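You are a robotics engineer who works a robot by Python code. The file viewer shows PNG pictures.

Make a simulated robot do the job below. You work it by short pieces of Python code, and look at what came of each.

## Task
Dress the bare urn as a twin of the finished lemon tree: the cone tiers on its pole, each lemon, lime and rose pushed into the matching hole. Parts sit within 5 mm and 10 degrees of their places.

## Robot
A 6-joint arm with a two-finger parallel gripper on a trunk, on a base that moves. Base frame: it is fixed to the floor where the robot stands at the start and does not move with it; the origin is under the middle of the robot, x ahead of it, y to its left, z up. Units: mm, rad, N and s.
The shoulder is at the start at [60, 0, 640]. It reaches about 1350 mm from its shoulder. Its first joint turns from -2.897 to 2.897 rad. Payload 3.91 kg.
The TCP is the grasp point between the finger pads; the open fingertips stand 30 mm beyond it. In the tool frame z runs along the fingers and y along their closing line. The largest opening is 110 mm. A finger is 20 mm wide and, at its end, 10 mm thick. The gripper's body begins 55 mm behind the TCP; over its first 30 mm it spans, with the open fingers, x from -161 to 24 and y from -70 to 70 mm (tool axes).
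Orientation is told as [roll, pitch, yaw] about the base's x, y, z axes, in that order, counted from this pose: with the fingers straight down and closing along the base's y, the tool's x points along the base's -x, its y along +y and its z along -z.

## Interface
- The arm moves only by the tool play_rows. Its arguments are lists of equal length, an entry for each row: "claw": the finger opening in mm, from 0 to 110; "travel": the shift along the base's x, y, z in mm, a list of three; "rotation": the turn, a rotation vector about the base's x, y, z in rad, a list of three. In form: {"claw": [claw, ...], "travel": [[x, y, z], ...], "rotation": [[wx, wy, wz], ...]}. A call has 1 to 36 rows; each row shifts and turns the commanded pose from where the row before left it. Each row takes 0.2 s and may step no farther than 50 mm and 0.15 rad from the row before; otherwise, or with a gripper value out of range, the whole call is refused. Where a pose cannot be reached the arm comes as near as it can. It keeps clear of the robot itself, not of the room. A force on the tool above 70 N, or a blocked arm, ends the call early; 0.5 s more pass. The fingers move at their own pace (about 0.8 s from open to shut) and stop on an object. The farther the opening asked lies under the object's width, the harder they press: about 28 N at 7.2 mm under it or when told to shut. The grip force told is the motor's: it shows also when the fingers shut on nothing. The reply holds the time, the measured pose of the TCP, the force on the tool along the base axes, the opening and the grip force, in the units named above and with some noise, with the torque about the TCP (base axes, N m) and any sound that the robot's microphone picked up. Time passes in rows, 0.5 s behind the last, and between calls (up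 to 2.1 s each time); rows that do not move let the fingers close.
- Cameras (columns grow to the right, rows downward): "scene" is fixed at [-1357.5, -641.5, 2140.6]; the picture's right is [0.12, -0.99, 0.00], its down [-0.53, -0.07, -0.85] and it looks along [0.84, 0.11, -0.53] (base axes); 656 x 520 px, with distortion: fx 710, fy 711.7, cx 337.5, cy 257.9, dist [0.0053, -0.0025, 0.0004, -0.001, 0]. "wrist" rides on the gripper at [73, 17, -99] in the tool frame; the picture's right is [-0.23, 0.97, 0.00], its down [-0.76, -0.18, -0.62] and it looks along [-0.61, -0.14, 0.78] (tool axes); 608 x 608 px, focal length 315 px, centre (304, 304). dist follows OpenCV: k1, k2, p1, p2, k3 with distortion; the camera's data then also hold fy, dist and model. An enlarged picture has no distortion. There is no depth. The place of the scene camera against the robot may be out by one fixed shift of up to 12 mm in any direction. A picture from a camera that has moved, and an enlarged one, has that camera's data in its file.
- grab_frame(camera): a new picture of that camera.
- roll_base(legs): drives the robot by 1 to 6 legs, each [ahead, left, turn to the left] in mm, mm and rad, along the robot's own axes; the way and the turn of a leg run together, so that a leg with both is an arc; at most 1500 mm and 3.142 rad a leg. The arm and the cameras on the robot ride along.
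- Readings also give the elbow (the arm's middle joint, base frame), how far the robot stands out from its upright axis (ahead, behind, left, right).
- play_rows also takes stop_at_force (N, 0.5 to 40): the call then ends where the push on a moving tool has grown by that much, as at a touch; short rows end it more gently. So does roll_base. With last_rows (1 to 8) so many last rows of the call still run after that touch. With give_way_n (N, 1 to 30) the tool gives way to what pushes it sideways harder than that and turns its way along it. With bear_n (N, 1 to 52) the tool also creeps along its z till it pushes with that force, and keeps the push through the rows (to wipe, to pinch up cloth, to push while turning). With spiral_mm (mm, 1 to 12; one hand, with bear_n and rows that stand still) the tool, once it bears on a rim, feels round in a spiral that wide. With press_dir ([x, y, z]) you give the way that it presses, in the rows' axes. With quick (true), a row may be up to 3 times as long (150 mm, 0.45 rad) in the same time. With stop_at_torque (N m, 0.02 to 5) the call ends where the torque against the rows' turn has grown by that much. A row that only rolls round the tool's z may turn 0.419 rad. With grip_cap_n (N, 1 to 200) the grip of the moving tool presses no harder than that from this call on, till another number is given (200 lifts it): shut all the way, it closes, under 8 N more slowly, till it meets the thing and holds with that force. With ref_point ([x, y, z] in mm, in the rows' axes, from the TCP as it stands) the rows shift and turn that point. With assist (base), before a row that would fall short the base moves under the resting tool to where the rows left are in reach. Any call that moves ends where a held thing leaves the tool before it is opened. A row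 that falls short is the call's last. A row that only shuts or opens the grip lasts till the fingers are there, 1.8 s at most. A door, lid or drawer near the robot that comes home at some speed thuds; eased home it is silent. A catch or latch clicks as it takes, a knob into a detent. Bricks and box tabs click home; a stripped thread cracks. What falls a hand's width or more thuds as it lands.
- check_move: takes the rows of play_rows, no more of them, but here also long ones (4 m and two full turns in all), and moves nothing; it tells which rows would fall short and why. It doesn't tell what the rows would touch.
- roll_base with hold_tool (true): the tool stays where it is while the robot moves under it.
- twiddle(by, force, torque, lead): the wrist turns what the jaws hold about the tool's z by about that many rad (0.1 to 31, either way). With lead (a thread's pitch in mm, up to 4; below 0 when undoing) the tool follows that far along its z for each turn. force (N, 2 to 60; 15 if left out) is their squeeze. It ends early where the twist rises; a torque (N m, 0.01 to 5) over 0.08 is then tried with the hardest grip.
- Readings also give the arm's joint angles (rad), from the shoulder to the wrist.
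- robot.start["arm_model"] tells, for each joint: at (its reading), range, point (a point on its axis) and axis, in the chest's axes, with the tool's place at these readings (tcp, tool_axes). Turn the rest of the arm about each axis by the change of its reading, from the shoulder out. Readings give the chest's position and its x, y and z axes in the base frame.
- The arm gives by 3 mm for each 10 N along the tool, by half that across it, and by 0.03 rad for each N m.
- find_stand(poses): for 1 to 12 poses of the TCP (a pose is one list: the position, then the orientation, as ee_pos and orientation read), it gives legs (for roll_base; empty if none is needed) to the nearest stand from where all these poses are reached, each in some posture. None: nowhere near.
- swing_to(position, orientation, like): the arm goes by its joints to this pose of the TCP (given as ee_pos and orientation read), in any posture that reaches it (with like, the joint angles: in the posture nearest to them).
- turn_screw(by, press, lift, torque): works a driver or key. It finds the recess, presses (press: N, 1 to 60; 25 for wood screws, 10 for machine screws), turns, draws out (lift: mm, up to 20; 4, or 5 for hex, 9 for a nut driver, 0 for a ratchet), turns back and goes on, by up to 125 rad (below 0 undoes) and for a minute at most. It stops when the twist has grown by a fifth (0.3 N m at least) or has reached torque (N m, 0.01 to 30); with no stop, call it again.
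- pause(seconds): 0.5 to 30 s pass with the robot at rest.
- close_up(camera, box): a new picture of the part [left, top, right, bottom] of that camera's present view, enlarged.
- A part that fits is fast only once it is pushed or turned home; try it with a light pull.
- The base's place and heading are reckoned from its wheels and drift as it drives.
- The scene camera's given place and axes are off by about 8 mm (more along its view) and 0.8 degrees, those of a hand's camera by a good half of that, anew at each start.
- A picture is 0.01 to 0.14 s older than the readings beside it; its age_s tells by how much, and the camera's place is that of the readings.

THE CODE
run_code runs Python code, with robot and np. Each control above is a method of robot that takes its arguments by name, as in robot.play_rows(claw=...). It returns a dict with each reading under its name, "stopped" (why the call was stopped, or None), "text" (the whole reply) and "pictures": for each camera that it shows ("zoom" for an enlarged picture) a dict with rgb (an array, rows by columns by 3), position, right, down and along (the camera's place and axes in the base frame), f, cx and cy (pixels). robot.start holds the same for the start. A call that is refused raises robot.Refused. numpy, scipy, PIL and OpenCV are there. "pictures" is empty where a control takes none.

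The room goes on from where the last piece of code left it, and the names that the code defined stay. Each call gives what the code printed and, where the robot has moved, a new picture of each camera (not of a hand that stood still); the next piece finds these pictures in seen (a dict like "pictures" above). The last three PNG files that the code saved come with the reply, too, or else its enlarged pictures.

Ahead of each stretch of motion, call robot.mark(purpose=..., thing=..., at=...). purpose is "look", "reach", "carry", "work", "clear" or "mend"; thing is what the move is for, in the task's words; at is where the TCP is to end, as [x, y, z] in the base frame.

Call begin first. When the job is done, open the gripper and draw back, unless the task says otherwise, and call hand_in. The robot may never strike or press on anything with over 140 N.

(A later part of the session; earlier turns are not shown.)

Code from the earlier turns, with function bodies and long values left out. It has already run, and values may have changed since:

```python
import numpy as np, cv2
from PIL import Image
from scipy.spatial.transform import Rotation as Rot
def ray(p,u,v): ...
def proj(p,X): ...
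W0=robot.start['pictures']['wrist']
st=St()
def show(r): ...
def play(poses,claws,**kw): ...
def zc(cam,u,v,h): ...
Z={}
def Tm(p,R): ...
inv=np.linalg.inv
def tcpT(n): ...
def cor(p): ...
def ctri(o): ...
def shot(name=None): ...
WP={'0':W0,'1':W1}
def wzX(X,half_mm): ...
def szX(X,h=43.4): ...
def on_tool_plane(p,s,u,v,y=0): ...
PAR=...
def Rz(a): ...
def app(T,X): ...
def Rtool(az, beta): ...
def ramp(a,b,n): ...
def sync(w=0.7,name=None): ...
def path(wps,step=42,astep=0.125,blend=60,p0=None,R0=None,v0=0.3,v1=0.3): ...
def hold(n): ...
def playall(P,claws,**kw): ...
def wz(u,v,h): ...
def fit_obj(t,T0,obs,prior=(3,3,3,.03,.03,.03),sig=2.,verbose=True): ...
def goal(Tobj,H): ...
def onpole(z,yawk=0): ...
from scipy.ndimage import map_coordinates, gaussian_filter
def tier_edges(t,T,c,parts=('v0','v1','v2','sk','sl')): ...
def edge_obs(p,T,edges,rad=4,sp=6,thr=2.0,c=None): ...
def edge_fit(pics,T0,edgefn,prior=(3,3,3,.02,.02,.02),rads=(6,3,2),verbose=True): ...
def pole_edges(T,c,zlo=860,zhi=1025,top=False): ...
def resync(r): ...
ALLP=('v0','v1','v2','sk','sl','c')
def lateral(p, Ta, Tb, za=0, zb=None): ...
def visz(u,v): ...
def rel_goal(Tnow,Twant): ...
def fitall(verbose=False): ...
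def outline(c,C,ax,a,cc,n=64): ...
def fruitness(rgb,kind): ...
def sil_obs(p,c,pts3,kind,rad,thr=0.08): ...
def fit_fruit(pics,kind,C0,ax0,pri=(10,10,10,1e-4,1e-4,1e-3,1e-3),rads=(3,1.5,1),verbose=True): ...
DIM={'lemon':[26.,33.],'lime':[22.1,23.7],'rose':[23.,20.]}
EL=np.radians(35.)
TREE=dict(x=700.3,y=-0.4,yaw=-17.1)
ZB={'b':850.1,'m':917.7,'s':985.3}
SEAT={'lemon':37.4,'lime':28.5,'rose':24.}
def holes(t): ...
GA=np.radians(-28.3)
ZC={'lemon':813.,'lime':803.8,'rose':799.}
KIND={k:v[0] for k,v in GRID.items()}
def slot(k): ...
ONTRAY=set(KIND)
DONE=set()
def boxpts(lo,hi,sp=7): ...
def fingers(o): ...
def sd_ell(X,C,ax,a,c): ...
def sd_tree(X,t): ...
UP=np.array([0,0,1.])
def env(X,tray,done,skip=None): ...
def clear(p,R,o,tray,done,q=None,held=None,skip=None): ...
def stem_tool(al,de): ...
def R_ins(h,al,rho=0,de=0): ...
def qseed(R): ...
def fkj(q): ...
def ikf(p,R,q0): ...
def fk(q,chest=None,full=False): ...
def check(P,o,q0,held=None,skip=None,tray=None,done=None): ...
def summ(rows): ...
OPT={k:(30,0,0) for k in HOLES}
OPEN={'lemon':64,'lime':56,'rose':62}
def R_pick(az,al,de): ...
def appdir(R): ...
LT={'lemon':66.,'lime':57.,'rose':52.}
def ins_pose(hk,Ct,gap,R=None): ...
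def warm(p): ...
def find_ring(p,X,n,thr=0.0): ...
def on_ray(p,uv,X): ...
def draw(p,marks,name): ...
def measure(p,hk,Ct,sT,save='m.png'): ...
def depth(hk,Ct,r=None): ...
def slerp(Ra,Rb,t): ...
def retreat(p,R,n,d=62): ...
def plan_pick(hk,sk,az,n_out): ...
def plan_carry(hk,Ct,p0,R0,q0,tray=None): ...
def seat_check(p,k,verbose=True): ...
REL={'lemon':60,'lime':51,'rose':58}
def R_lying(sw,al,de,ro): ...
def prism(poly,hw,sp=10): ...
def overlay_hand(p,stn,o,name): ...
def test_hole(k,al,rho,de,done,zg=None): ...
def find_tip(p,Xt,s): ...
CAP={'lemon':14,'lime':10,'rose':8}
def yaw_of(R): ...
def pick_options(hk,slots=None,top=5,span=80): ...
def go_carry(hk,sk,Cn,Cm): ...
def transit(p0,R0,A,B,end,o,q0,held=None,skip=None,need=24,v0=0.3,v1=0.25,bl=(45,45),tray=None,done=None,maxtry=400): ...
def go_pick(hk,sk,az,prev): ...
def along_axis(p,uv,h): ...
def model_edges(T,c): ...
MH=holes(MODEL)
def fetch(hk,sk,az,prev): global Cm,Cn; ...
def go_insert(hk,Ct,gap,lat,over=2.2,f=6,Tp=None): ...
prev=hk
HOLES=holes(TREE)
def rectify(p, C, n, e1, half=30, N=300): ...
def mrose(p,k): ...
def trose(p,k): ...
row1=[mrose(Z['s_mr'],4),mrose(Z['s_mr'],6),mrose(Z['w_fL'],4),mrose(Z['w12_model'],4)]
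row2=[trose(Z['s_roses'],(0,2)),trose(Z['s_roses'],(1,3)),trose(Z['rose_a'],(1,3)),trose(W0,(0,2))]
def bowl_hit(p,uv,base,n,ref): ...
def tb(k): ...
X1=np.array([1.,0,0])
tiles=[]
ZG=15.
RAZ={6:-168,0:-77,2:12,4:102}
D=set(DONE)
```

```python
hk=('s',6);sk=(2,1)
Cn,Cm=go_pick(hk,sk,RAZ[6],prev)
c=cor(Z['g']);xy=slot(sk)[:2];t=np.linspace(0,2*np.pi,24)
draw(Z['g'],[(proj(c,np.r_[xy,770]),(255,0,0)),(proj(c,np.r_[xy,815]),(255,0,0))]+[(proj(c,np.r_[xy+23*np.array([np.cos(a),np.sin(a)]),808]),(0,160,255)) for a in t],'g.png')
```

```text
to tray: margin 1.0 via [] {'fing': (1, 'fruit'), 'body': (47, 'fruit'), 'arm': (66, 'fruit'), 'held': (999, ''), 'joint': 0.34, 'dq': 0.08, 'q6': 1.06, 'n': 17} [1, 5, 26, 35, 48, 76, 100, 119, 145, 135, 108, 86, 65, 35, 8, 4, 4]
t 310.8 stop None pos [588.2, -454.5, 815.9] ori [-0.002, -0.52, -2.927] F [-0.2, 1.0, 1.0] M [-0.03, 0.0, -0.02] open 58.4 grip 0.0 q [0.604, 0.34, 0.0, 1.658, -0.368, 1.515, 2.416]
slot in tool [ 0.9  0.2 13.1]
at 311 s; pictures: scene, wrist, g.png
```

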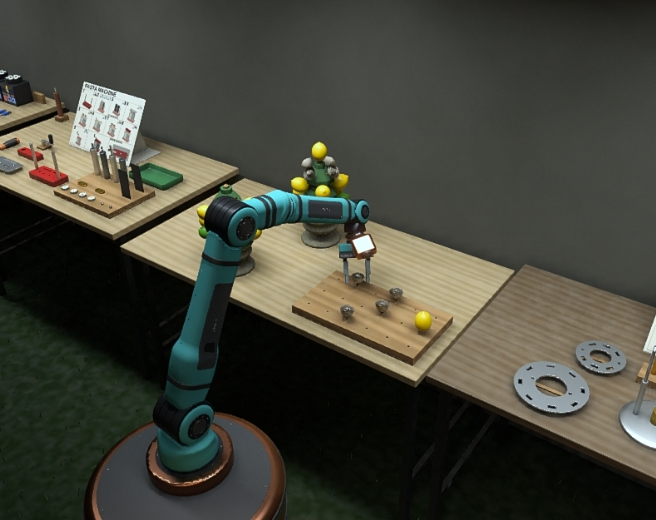

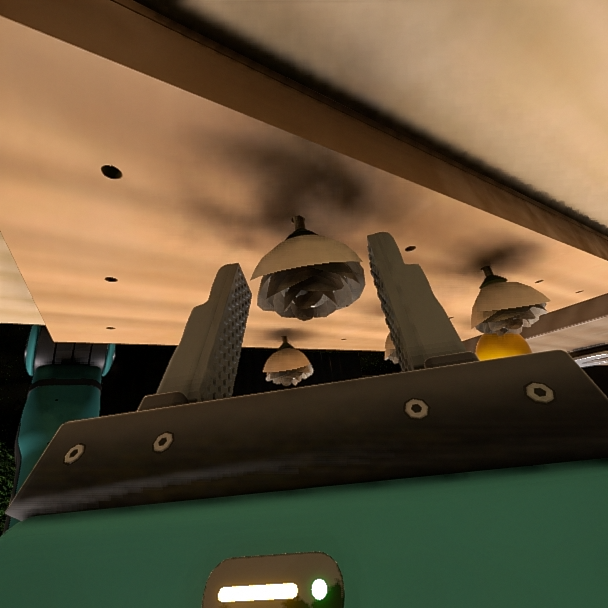

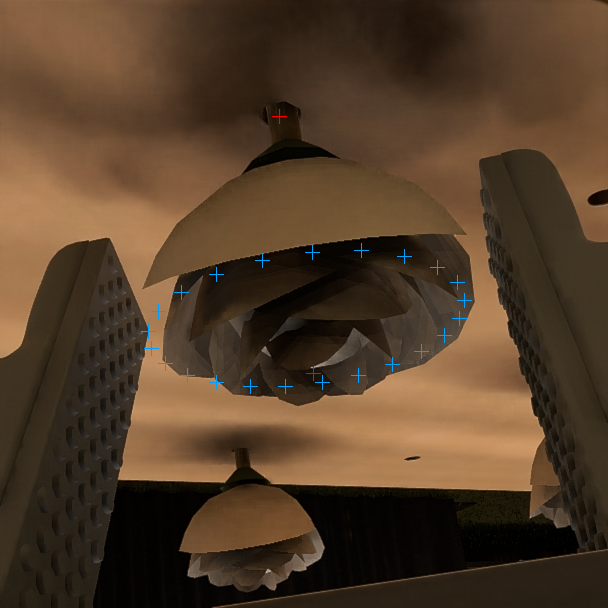

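```python
sync(0.5);h=HOLES[hk];CAP['rose']=8
robot.mark(purpose='carry',thing='rose',at=(h['p']+h['n']*30).tolist())
r=play(hold(1),[0],grip_cap_n=CAP['rose']);show(r);shot();Z['g2']=wzX(slot(sk),45)
```

```text
actual-commanded [-1.8 -0.2 -1.2] [ 3.7 -4.3  3.9]
t 312.2 stop None pos [588.6, -454.2, 816.2] ori [-0.005, -0.521, -2.925] F [-0.2, -0.8, -0.3] M [0.0, 0.0, 0.02] open 44.6 grip 4.5 q [0.604, 0.342, 0.0, 1.656, -0.368, 1.52, 2.414]
at 312 s; pictures: scene, wrist, 338_zoom.png
```

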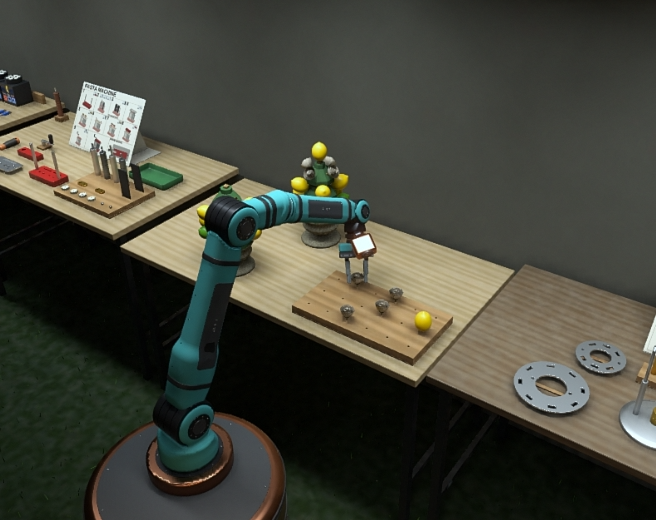

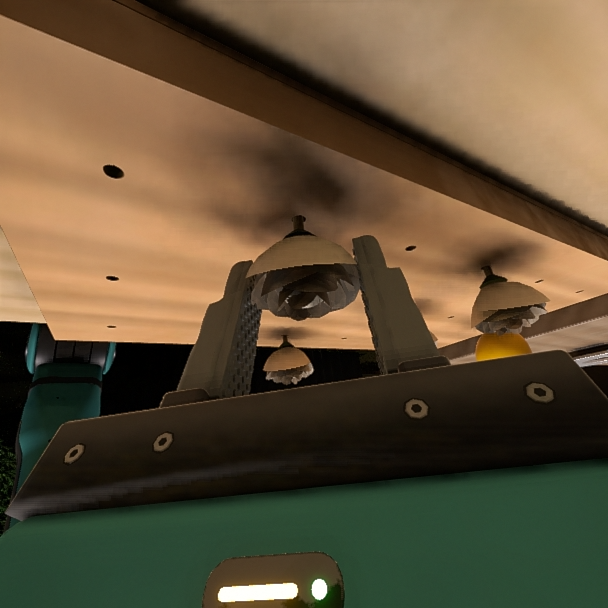

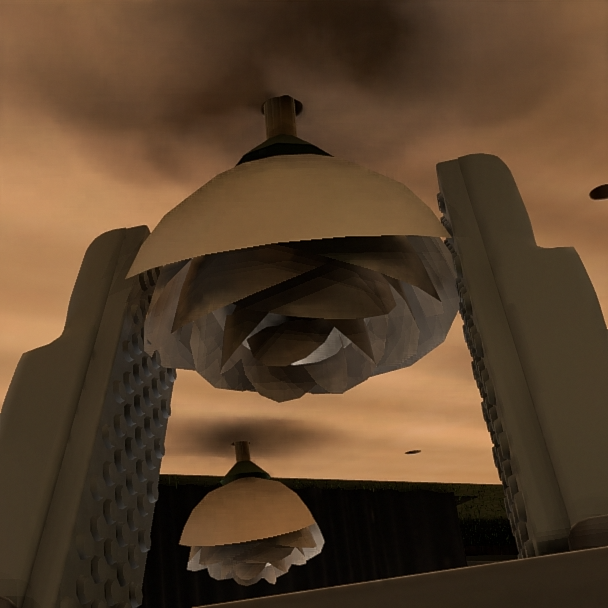

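```python
p0=st.p.copy();Tg=tcpT(st.stn)
P=[(p0+[0,0,d],st.R) for d in (2,6,12,20,30,42)]
r=play(P,[0]*len(P));show(r);shot();Z['f']=wz(295,245,100);Z['s']=szX(st.p-[0,0,20])
sT=stem_tool(30,0);Cb=0.5*Cn+0.5*app(inv(Tg),slot(sk));Cb[1]=0.2;Xt=app(tcpT(st.stn),Cb+sT*LT['rose'])
print(Cb,proj(cor(Z['f']),Xt),proj(cor(Z['s']),Xt))
```

```text
t 314.0 stop None pos [589.6, -454.3, 859.6] ori [-0.005, -0.519, -2.925] F [-0.4, -0.7, 1.3] M [0.01, 0.0, 0.03] open 44.6 grip 4.6 q [0.602, 0.321, 0.0, 1.606, -0.367, 1.588, 2.389]
[ 0.5  0.2 13.2] [295.1 105.4] [329.2 339.5]
at 314 s; pictures: scene, wrist, 342_zoom.png, 343_zoom.png
```

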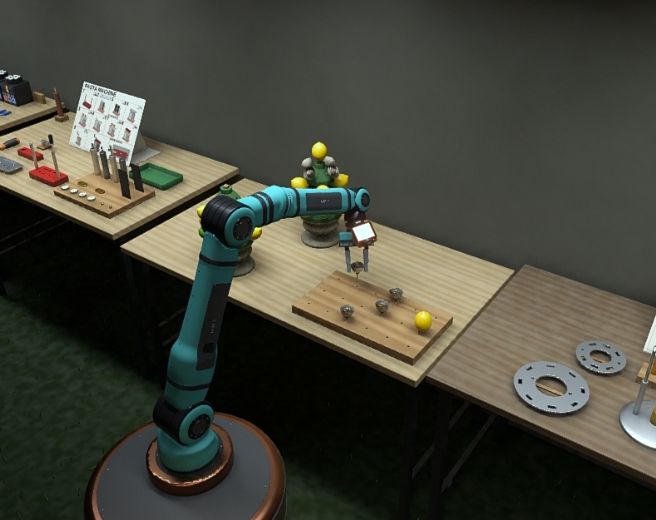

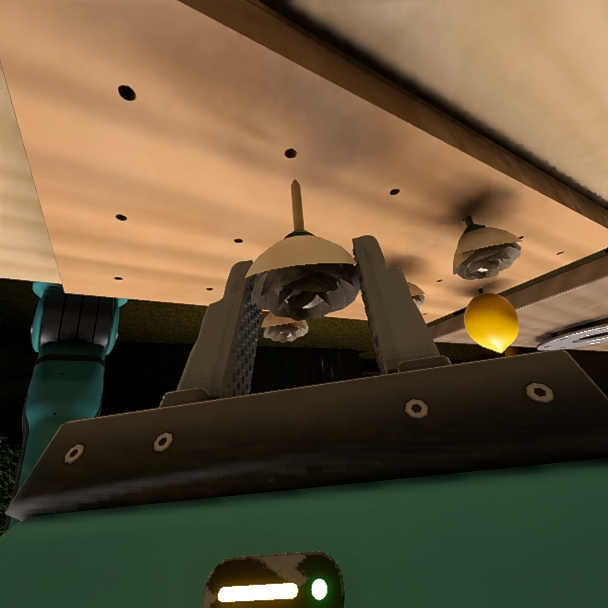

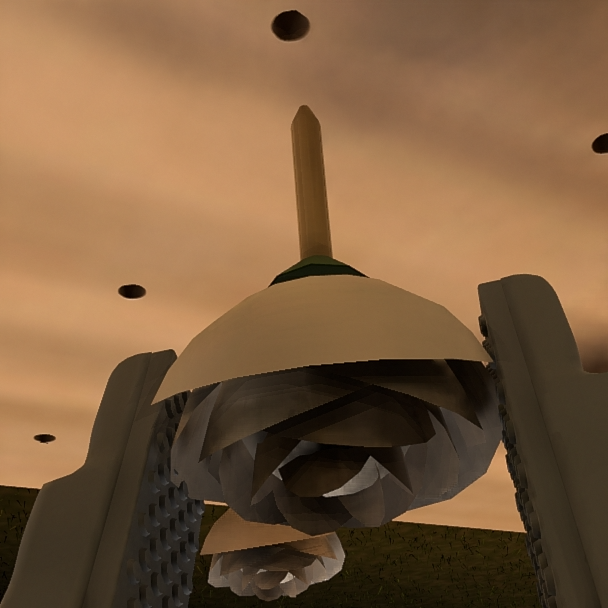

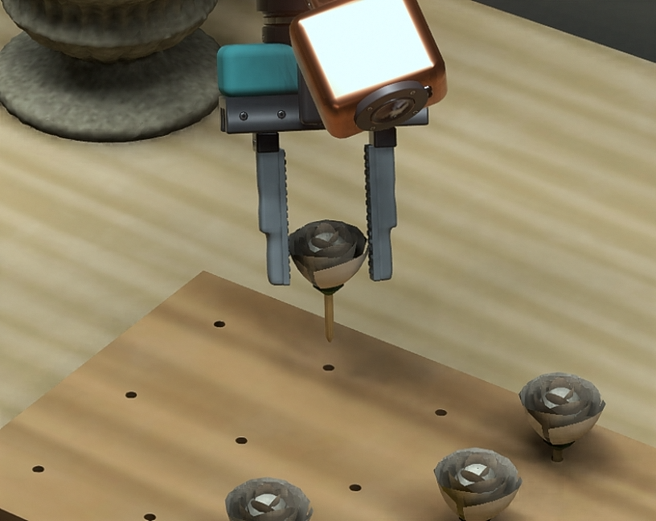

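```python
ONTRAY.discard(sk);Ct=Cb.copy()
pi_,Ri=ins_pose(hk,Ct,9);B=pi_+h['n']*40-Ri[:,2]*20
w,P,c=transit(st.p,st.R,(st.p+[0,0,90],st.R),(B,Ri),(pi_,Ri),46,st.last['joint angles'],held=(Ct,sT,'rose'),bl=(60,40),v0=0.3)
print(w,c,summ(check(P,46,st.last['joint angles'],held=(Ct,sT,'rose'))[0]));assert w>=0
r=playall(P,0);show(r);shot();assert not r['stopped']
Z['t']=wzX(h['p']+h['n']*8,20);gap,lat,H,Tp=measure(Z['t'],hk,Ct,sT);print('actual-cmd',tcpT(st.stn)[:3,3]-st.p)
Z['s']=szX(h['p']+[0,-30,20]);Image.fromarray(Z['s']['rgb']).save('s.png')
```

```text
49.0 [] {'fing': (49, 'tree'), 'body': (110, 'tree'), 'arm': (119, 'model'), 'held': (4, 'tree'), 'joint': 0.31, 'dq': 0.07, 'q6': 1.53, 'n': 17}
t 318.0 stop None pos [671.3, -93.5, 1070.8] ori [-0.003, 0.44, -1.871] F [-0.9, 0.0, 0.2] M [-0.02, -0.02, -0.01] open 44.4 grip 4.8 q [0.293, 0.023, 0.0, 1.583, 0.44, 1.534, 1.56]
ring [289.7 234.2] 48 rad 6.45 hole shift [-0.4  0.1  0. ] | tip [328.6 303.6] tip shift (tool) [-0.3  1.2  0. ] | gap 9.6 lateral [ 2.7 -0.1  1. ] axis err 0.2 deg
actual-cmd [ 1.1 -0.2  1.4]
at 318 s; pictures: scene, wrist, m.png, s.png
```

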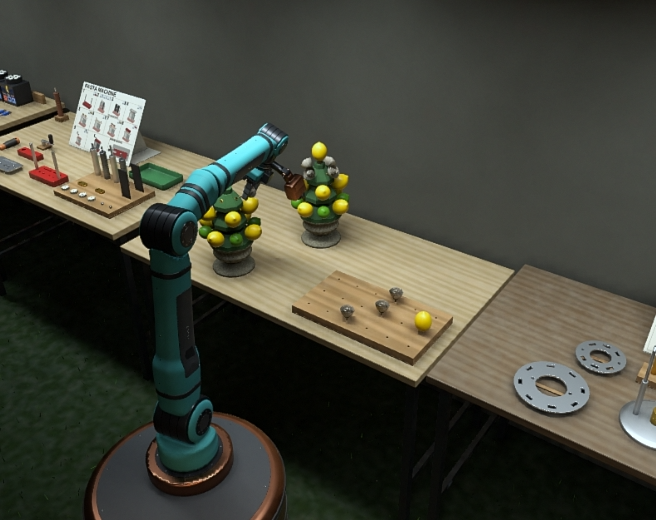

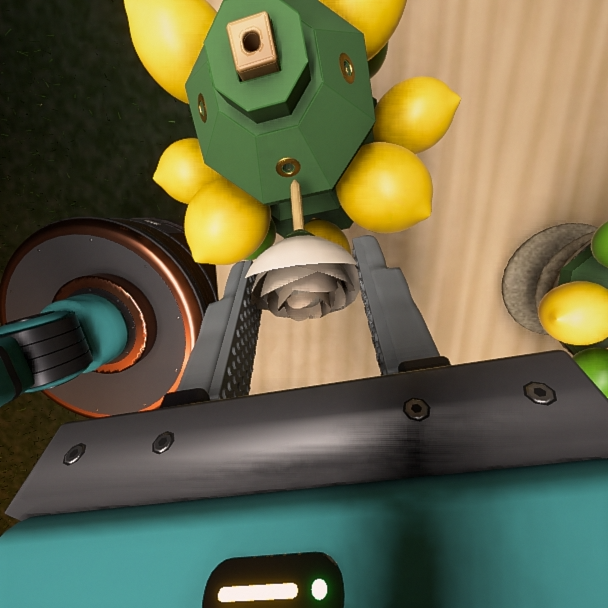

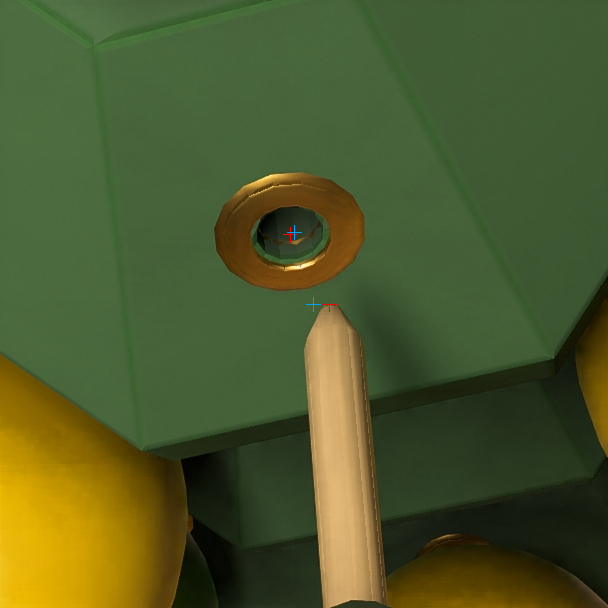

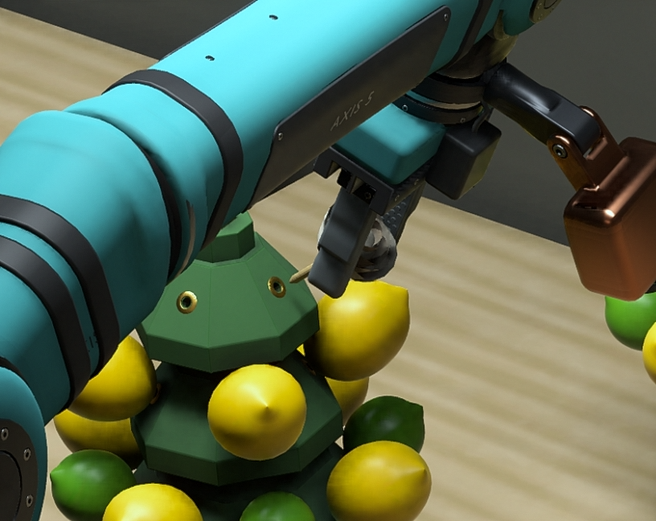

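```python
print('m7',along_axis(WP[st.stn],(430,217),HOLES['m',7]),'m5',along_axis(WP[st.stn],(197,262),HOLES['m',5]),'b0',along_axis(WP[st.stn],(461,96),HOLES['b',0]))
Z['ptop']=wzX(HOLES['t',0]['p'],25)
r=go_insert(hk,Ct,gap,lat*0.95,f=4,Tp=Tp,over=2.0)
Z['f2']=wz(300,240,110);Z['s']=szX(h['p']+[0,-30,20])
```

```text
m7 (74.3, 2.8, 68) m5 (73.2, 0.4, 75) b0 (73.4, 0.0, 77)
turned by 1.0 deg
t 319.5 stop stopped in row 5: the force on the tool changed by as much as was asked; the commanded pose now lies on the row's line, as far along as the tool got pos [672.4, -87.4, 1064.1] ori [-0.011, 0.436, -1.868] F [0.3, 0.4, -0.6] M [-0.02, -0.02, -0.04] open 45.1 grip 5.0 q [0.283, 0.024, 0.0, 1.592, 0.436, 1.532, 1.562]
centre from hole 59.2 (seat 28.0) push -0.7 side [ 0.1 -0.2 -0.2]
actual-commanded [ 0.3  0.1 -0. ] [0.7 1.4 0.9]
at 320 s; pictures: scene, wrist, 350_zoom.png, 353_zoom.png, 354_zoom.png
```

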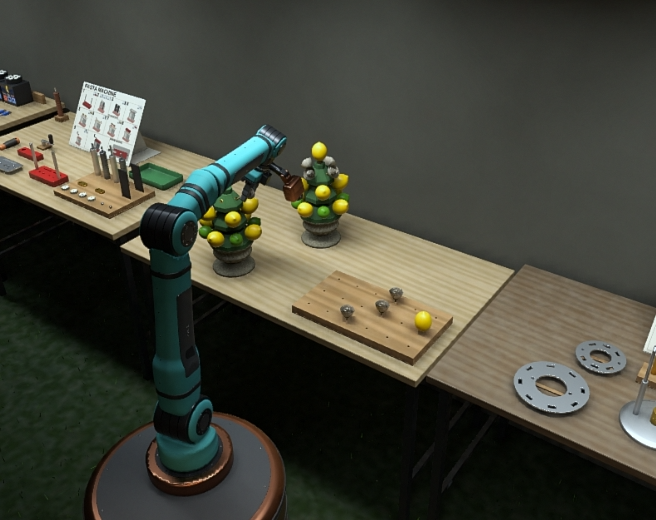

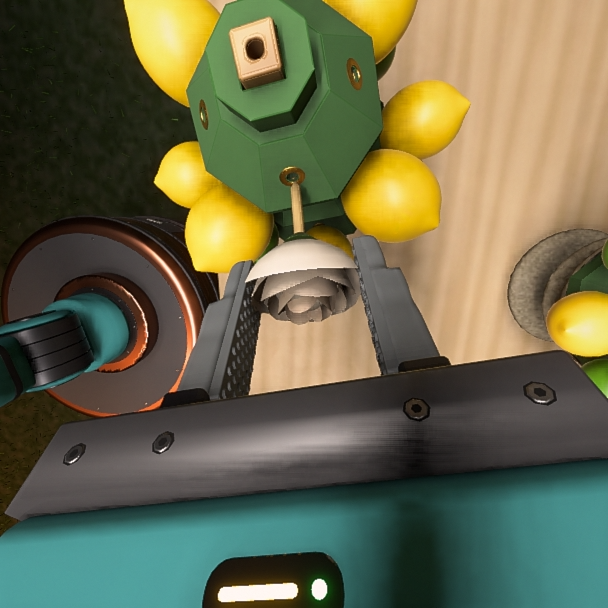

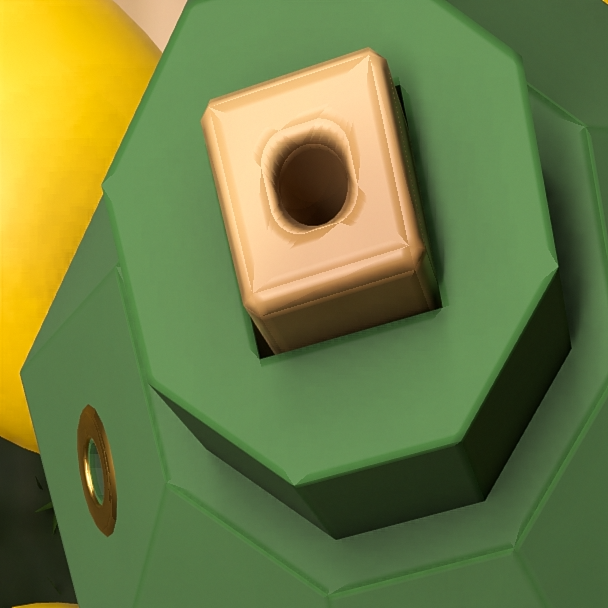

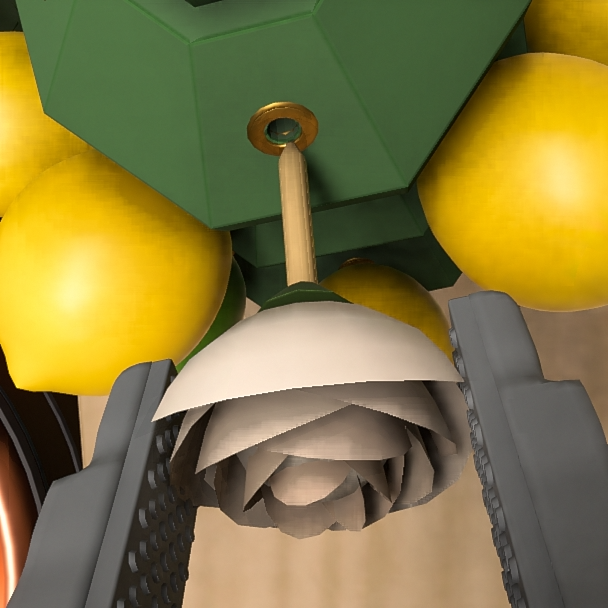

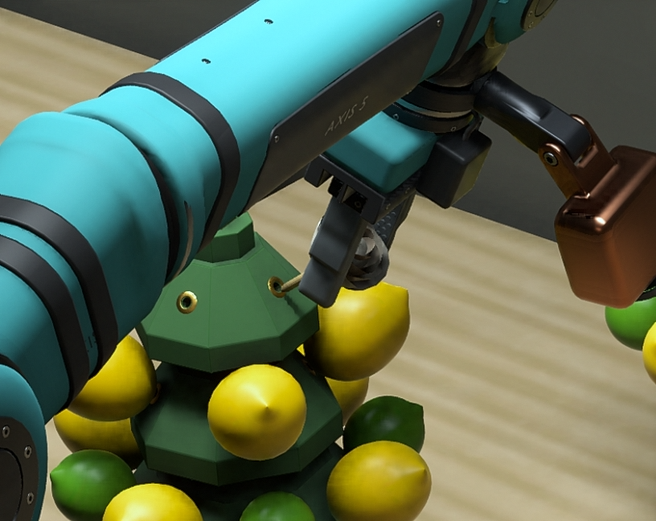

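```python
Z['t2']=wzX(h['p'],20);p=Z['s'];cs=cor(p);u,v=proj(cs,h['p']).astype(int)
Image.fromarray(cv2.resize(p['rgb'][v-40:v+40,u-40:u+60],None,fx=8,fy=8,interpolation=cv2.INTER_CUBIC)).save('s.png');print('crop origin',u-40,v-40)
Image.fromarray(Z['t2']['rgb']).save('t.png')
print(find_ring(Z['t2'],h['p'],h['n']),proj(cor(Z['t2']),h['p']),proj(cs,h['p']))
```

```text
crop origin 237 249
(array([296.8, 300.4]), 44, np.float64(6.473965538722945)) [303.9 303.7] [277.9 289.4]
at 320 s; pictures: s.png, t.png
```

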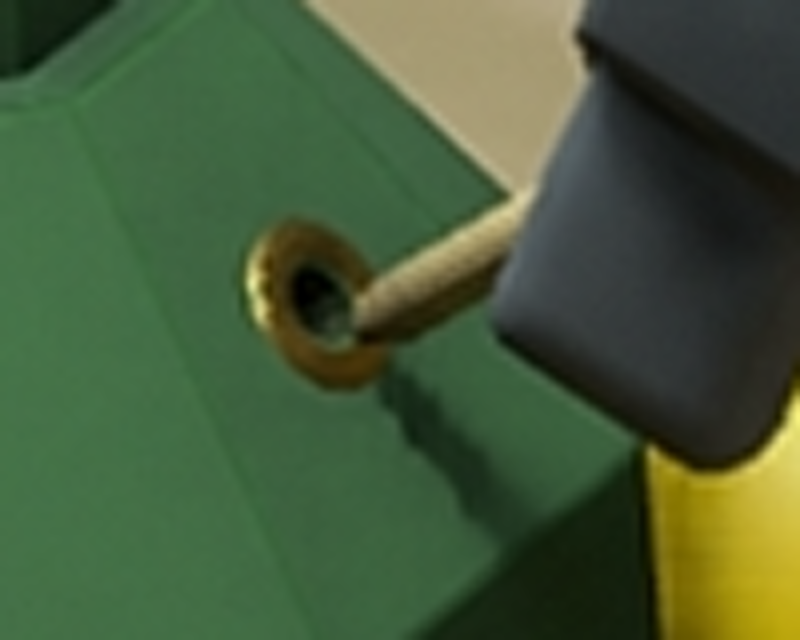

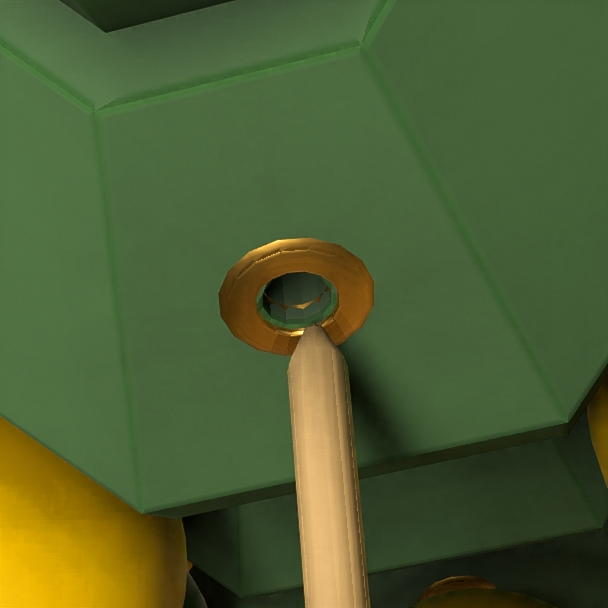

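```python
Hh,e=ctri([(Z['t2'],296.8,300.4),(Z['s'],237+320/8-0.44,249+302/8-0.44)]);Tt,e2=ctri([(Z['t2'],315,326),(Z['s'],237+350/8-0.44,249+328/8-0.44)])
d=Tt-Hh;n=h['n'];print('hole',Hh,e,'model',h['p'],'tip',Tt,e2,'gap',d@n,'lat',d-(d@n)*n)
T=tcpT(st.stn);print('tip in tool',app(inv(T),Tt),'with hole offset removed',app(inv(T),Tt-(Hh-on_ray(Z['t2'],(296.8,300.4),h['p']))),'nominal',Ct+sT*59)
sd=app(inv(T),on_ray(Z['t2'],(336,600),Tt+n*25));print('stem pt',sd,on_tool_plane(Z['t2'],st.stn,336,600,1))
```

```text
hole [ 688.8  -34.6 1021. ] [0.2, 0.2] model [ 689.1  -34.9 1018.9] tip [ 689.   -36.6 1018.9] [0.3, 0.3] gap 0.34566293175191143 lat [ 0.3 -1.7 -2.3]
tip in tool [29.2  1.5 63.4] with hole offset removed [28.5  1.4 65.3] nominal [30.   0.2 64.3]
stem pt [15.1  0.2 40.9] [18.1  1.  34.2]
at 320 s; pictures: none, as the robot has not moved
```

```python
def tierT(t): return Tm([TREE['x'],TREE['y'],ZB[t]],Rz(np.radians(TREE['yaw'])))
Z['tt']=wz(285,115,115)
Tf=edge_fit([Z['tt']],tierT('s'),lambda T,c:tier_edges('s',T,c,ALLP),prior=(3,3,3,.002,.002,.02),rads=(8,4,2))
lat=d-(d@n)*n;gap=float(d@n);Ct=app(inv(T),Tt-(Hh-h['p']-[0,0,1.]))-sT*59;print('Ct',Ct)
robot.mark(purpose='mend',thing='rose',at=(st.p-lat-n*31).tolist())
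b=st.p-lat;trav=gap+31
P=[(st.p+n*1.5-lat*0.4,st.R),(b+n*1.2,st.R)]+[(b-n*x,st.R) for x in list(np.linspace(0.5,trav-3.5,9))+list(np.linspace(trav-3.5,trav+1.8,6)[1:])]
r=play(P,[0]*len(P),stop_at_force=4);show(r);shot();print('centre from hole',depth(hk,Ct),'push',np.array(r['ft_force'])@n)
if r['stopped']: sync(0.6)
Z['f2']=wz(300,240,110);Z['s']=szX(h['p']+[0,-30,20])
```

```text
n 624 med px 0.33 pos [699.8, 0.12, 987.08] rpy [0.2, 0.03, -17.95]
Ct [-0.9  1.9 13.2]
t 322.5 stop stopped in row 12: the force on the tool changed by as much as was asked; the commanded pose now lies on the row's line, as far along as the tool got pos [679.0, -64.8, 1052.8] ori [-0.011, 0.436, -1.868] F [0.9, -0.1, 0.4] M [0.01, 0.01, -0.01] open 45.1 grip 4.9 q [0.248, 0.023, 0.0, 1.616, 0.438, 1.497, 1.587]
centre from hole 34.68346334059969 push 0.09094719457363967
actual-commanded [-0.6 -0.5 -0.3] [0.9 0.4 1.3]
at 322 s; pictures: scene, wrist, 357_zoom.png, 360_zoom.png, 361_zoom.png
```

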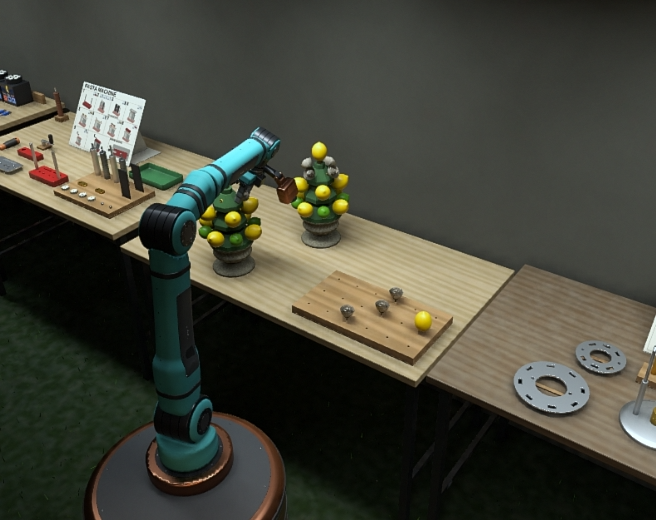

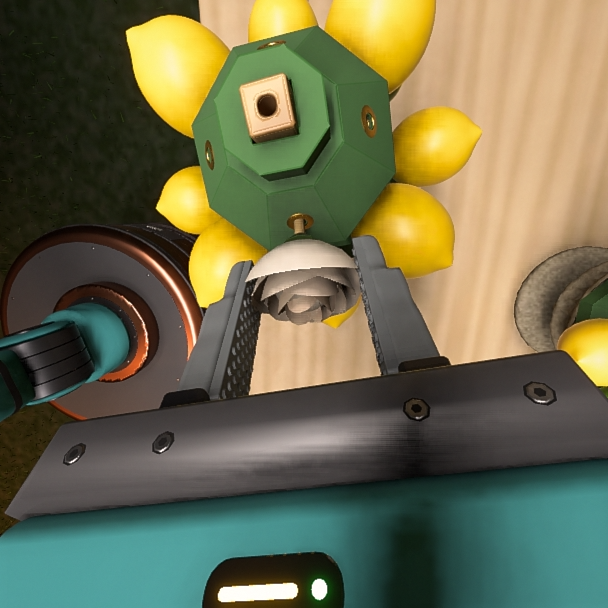

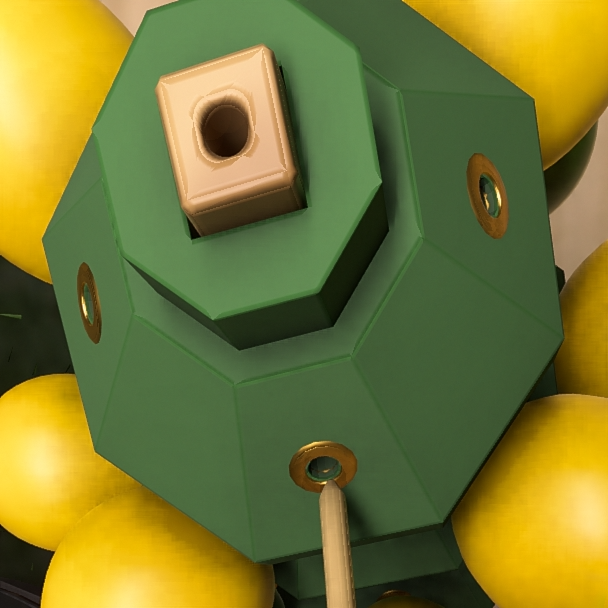

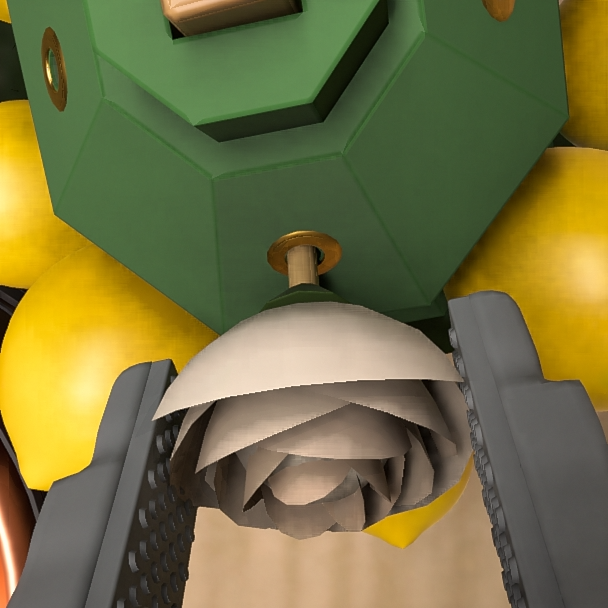

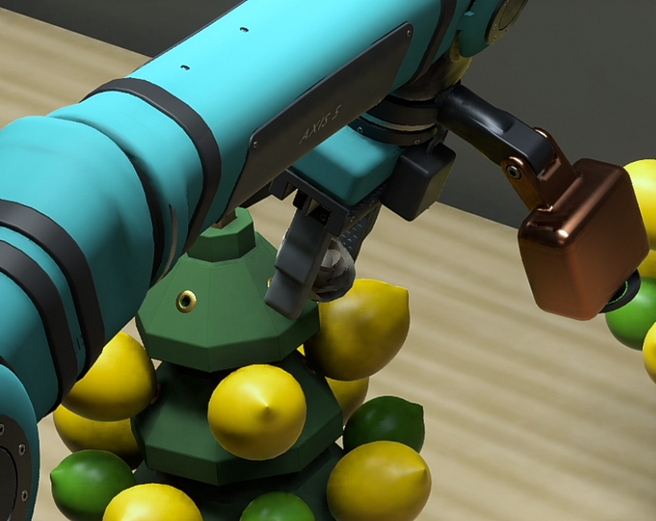

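```python
hm=MH['s',4]
for name,p,uv in [('w_fL',Z['w_fL'],(513,337)),('w12',Z['w12_model'],(498,550)),('scene',Z['s_mr'],(256.3,306.6))]: print('model apex',name,along_axis(p,uv,hm))
X,e=ctri([(Z['w_fL'],513,337),(Z['w12_model'],498,550),(Z['s_mr'],256.3,306.6)]);print(X,e,(X-hm['p'])@hm['n'])
def trayax(k): return dict(p=np.r_[slot(k)[:2],745.],n=UP)
print('tray apex above 745',along_axis(Z['w19_rose'],(445,408),trayax((2,1))),along_axis(Z['rose_a'],(332,432),trayax((1,3))),along_axis(Z['s_roses'],(100+213/2.5,120+517/2.5),trayax((0,2))))
Tf=edge_fit([Z['f2']],tierT('s'),lambda T,c:tier_edges('s',T,c,ALLP),prior=(3,3,3,.002,.002,.02),rads=(8,4,2))
Z['t2']=wzX(h['p']+n*5,20)
Image.fromarray(cv2.resize(Z['w_model']['rgb'][360:480,320:440],None,fx=5,fy=5,interpolation=cv2.INTER_CUBIC)).save('r.png');Image.fromarray(Z['t2']['rgb']).save('t.png')
print(proj(cor(Z['w_model']),np.array([MH['s',2]['p']+MH['s',2]['n']*x for x in (0,5,10,15)]))*5-np.array([320,360])*5)
print(proj(cor(Z['t2']),np.array([h['p']+[0,0,1.5]+n*x for x in (0,5,10,15)])))
```

```text
model apex w_fL (-14.4, 1.1, 2)
model apex w12 (39.4, 0.7, 47)
model apex scene (38.3, 1.9, 34)
[ 865.5 -250.7 1042.4] [0.7, 0.8, 0.2] 38.58046251722752
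tray apex above 745 (69.6, 0.9, 60) (70.5, 0.5, 57) (71.1, 1.1, 53)
n 354 med px 0.38 pos [700.57, 0.49, 987.27] rpy [-0.05, 0.23, -19.37]
[[164.2 177.5]
 [197.  200.5]
 [229.9 223.6]
 [262.9 246.8]]
[[295.4 251.1]
 [302.1 304.6]
 [309.  359.4]
 [316.1 415.6]]
at 322 s; pictures: r.png, t.png
```

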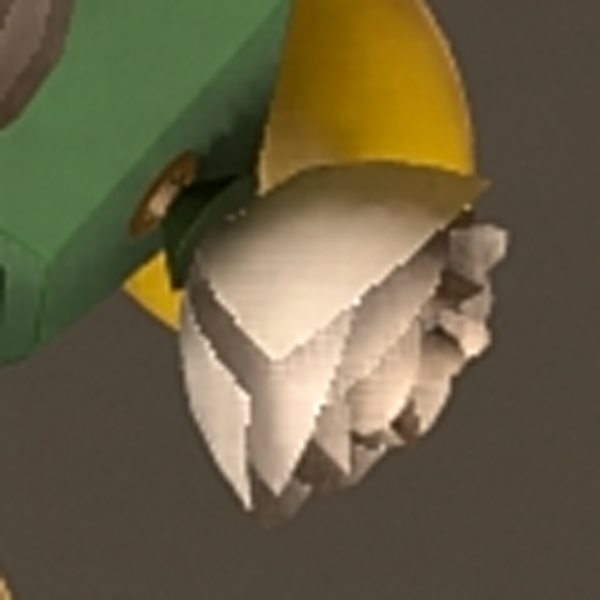

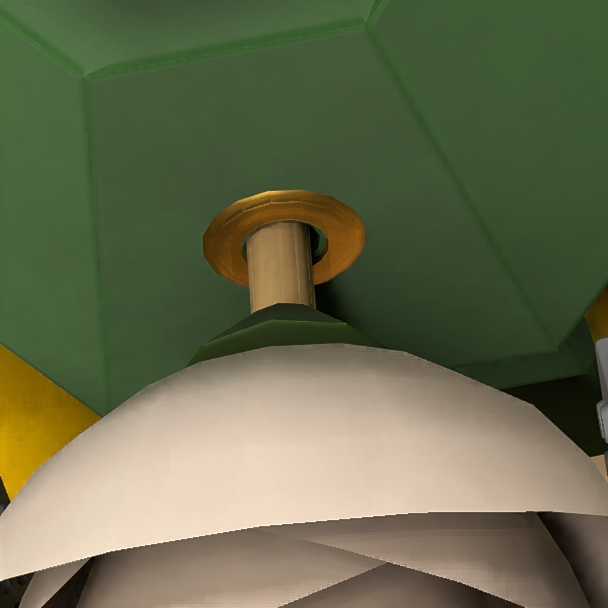

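```python
def stem_line(p,v0,v1,u0):
    g=gaussian_filter(p['rgb'].astype(float),(1,.7,0)).sum(2);pts=[]
    for v in range(v0,v1,4):
        row=g[v];gr=np.gradient(row);a=u0-60+np.argmax(gr[u0-60:u0]);b=u0+np.argmin(gr[u0:u0+60]);pts.append((v,(a+b)/2,b-a))
    pts=np.array(pts);k=np.polyfit(pts[:,0],pts[:,1],1);return k,np.median(pts[:,2])
for name,p,args in [('pre',Z['t'],(365,520,340)),('rim',Z['tt'],(510,600,337))]:
    k,wd=stem_line(p,*args);A=on_tool_plane(p,p['stn'],np.polyval(k,args[0]),args[0],0)
    o1,d1=ray(cor(p),np.polyval(k,args[0]),args[0]);o2,d2=ray(cor(p),np.polyval(k,args[1]),args[1]);N=np.cross(d1,d2);N/=np.linalg.norm(N);Tq=tcpT(p['stn']);Nt=Tq[:3,:3].T@N;ot=app(inv(Tq),o1)
    ys=[float(ot[1]-((x-ot[0])*Nt[0]+(z-ot[2])*Nt[2])/Nt[1]) for x,z in ((29,64.5),(0,13.2))];print(name,k,wd,'tool y at tip, at centre',np.round(ys,2))
T=tcpT(st.stn);print('tool stem dir',np.round(T[:3,:3]@sT,3).tolist(),'hole',np.round(-n,3).tolist(),'tool y',np.round(T[:3,1],3).tolist())
ur=find_ring(Z['t2'],h['p']+[0,0,1.5],n);print(ur);Hn=on_ray(Z['t2'],ur[0],h['p']+[0,0,1.6]);print('hole now',Hn,'in tool',app(inv(T),Hn),'stem there (x,z)',Ct+sT*34.7)
```

```text
pre [  0.1 297.8] 56.0 tool y at tip, at centre [ 1.1 -1. ]
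rim [  0.1 290. ] 24.0 tool y at tip, at centre [ 1.1 -1.4]
tool stem dir [0.229, 0.787, -0.573] hole [0.241, 0.783, -0.574] tool y [0.958, -0.287, -0.011]
(array([285.3, 238.6]), 47, np.float64(6.294387162292759))
hole now [ 688.9  -33.7 1020.6] in tool [16.7  1.3 43. ] stem there (x,z) [16.4  1.9 43.3]
at 322 s; pictures: none, as the robot has not moved
```

```python
Ct=np.array([-0.9,-1.1,13.2]);s_now=T[:3,:3]@(sT+[0,0.038,0]);s_now/=np.linalg.norm(s_now)
az_=np.radians(-17.9-90);n2=np.array([np.cos(az_)*np.cos(EL),np.sin(az_)*np.cos(EL),np.sin(EL)])
w=np.cross(s_now,-n2);D=Rot.from_rotvec(w).as_matrix();arm=T[:3,3]-Hn;b=st.p+D@arm-arm+T[:3,1]*1.2;R=D@st.R;print(np.degrees(np.linalg.norm(w)),b-st.p)
P=[(b+n2*1.0,R)]+[(b-n2*x,R) for x in np.linspace(0,8.3,8)]
r=play(P,[0]*len(P),stop_at_force=4.5);show(r);shot();print('centre from hole',depth(hk,Ct),'push',np.array(r['ft_force'])@n)
if r['stopped']: sync(0.6)
Z['t2']=wzX(h['p']+n*5,20);Z['f2']=wz(300,200,130)
Tf=edge_fit([Z['f2']],tierT('s'),lambda T,c:tier_edges('s',T,c,ALLP),prior=(3,3,3,.002,.002,.02),rads=(8,4,2))
```

```text
0.8352549737102456 [ 1.8 -0.5  0. ]
t 324.5 stop None pos [679.5, -61.7, 1048.6] ori [-0.026, 0.441, -1.857] F [0.0, -3.2, 1.1] M [-0.02, -0.04, -0.04] open 44.8 grip 5.1 q [0.241, 0.031, 0.0, 1.613, 0.442, 1.506, 1.578]
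centre from hole 29.565019339660864 push 3.1363414463515613
n 438 med px 0.41 pos [699.17, 1.35, 986.28] rpy [-0.23, 0.47, -17.56]
at 325 s; pictures: scene, wrist, 366_zoom.png, 367_zoom.png
```

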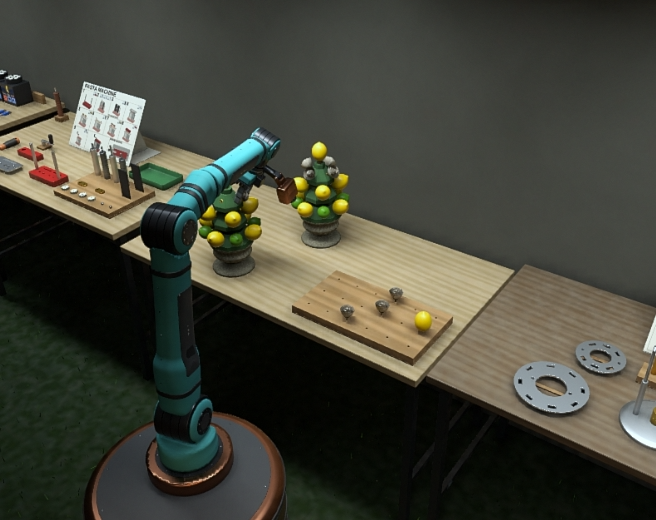

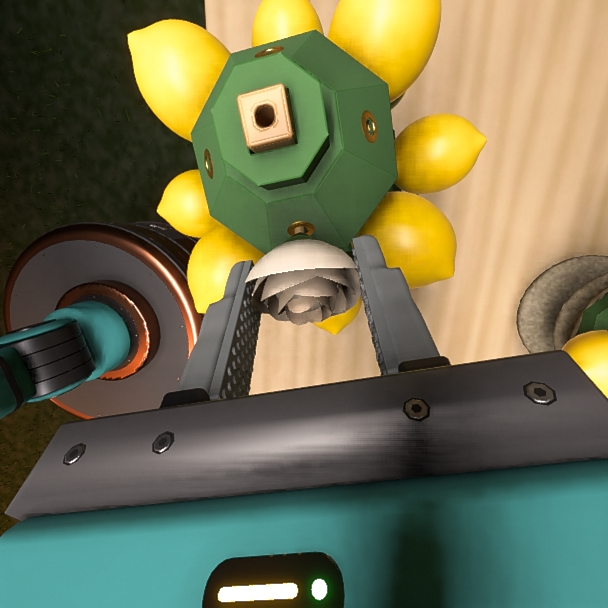

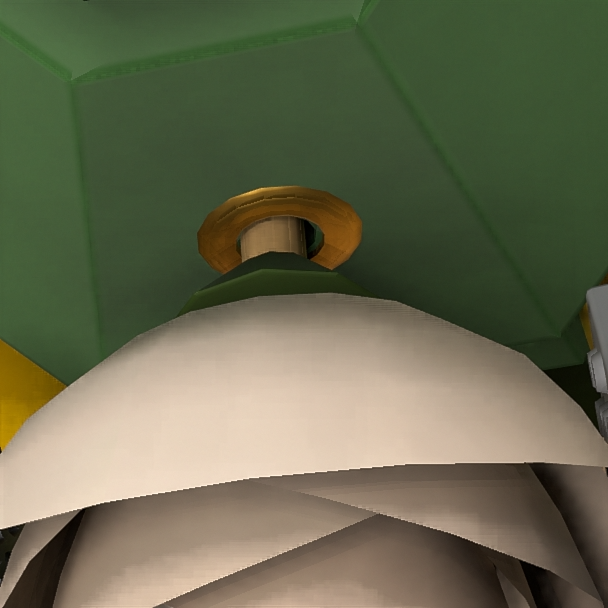

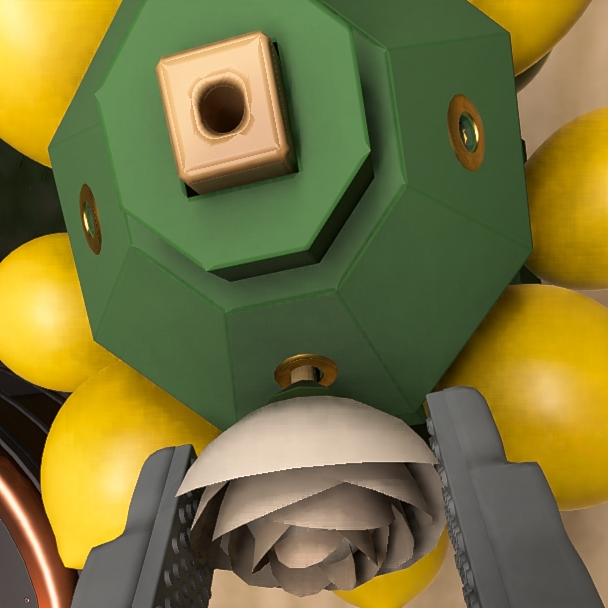

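```python
def ins_depth(p,hk,tipT,sT,uv=None):
    h=HOLES[hk];T=tcpT(p['stn'])
    uv=find_ring(p,h['p']+[0,0,1.2*(hk[0]=='s')],h['n'])[0] if uv is None else uv
    return along_axis(p,uv,dict(p=app(T,tipT),n=-T[:3,:3]@sT)),uv
print(ins_depth(Z['t2'],hk,np.array([28.5,1.1,65.0]),sT),ins_depth(Z['t2'],hk,np.array([28.5,1.1,65.0]),sT,(280,236)))
Z['s']=szX(h['p']+[0,-30,0]);print(proj(cor(Z['s']),np.array([HOLES['s',4]['p'],HOLES['t',0]['p']])))
```

```text
((29.7, 0.2, 55), array([280.2, 244.4])) ((28.9, 0.1, 55), (280, 236))
[[185.  273.4]
 [212.9 178.1]]
at 325 s; pictures: 369_zoom.png
```

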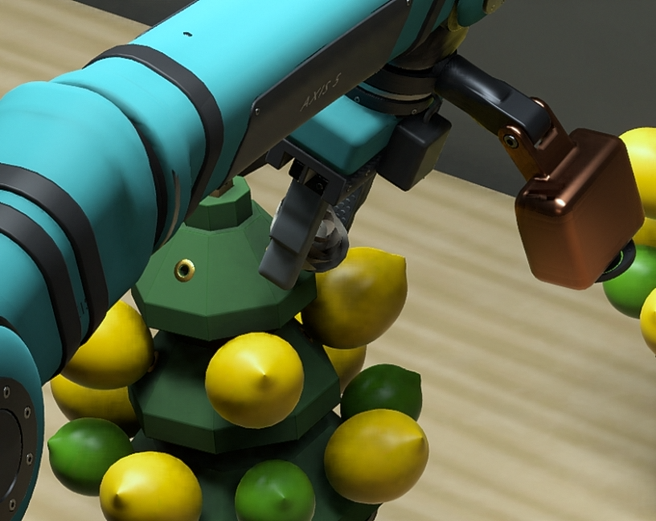

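```python
def in_hole_frame(Tf,t,k,X):
    a=np.radians(45*k);u=np.array([np.cos(a),np.sin(a),0]);p=u*PAR[t+'_rg']+[0,0,PAR[t+'_hg']];nn=u*np.cos(EL)+[0,0,np.sin(EL)];side=np.cross(UP,u);up=np.cross(nn,side)
    Xl=app(inv(Tf),X)-p;return np.stack([Xl@nn,Xl@side,Xl@up],-1)
Z['f3']=wz(295,150,125)
Tf=edge_fit([Z['f3'],Z['f2']],tierT('s'),lambda T,c:tier_edges('s',T,c,ALLP),prior=(3,3,3,.01,.01,.03),rads=(8,4,2))
T=tcpT(st.stn);tipT=np.array([28.5,1.1,65.]);cT=np.array([-0.9,-1.2,13.2])
print('along, side, up');print(in_hole_frame(Tf,'s',6,app(T,np.array([tipT,(tipT+cT)/2,cT]))),'tool y in hole frame',np.round(in_hole_frame(Tf,'s',6,app(T,tipT+[0,1,0]))-in_hole_frame(Tf,'s',6,app(T,tipT)),2))
```

```text
n 984 med px 0.36 pos [699.22, 1.37, 986.33] rpy [0.18, 0.06, -17.32]
along, side, up
[[-29.8  -1.1  -1.1]
 [  0.   -1.2  -0.9]
 [ 29.8  -1.3  -0.7]] tool y in hole frame [-0.  1. -0.]
at 325 s; pictures: 370_zoom.png
```

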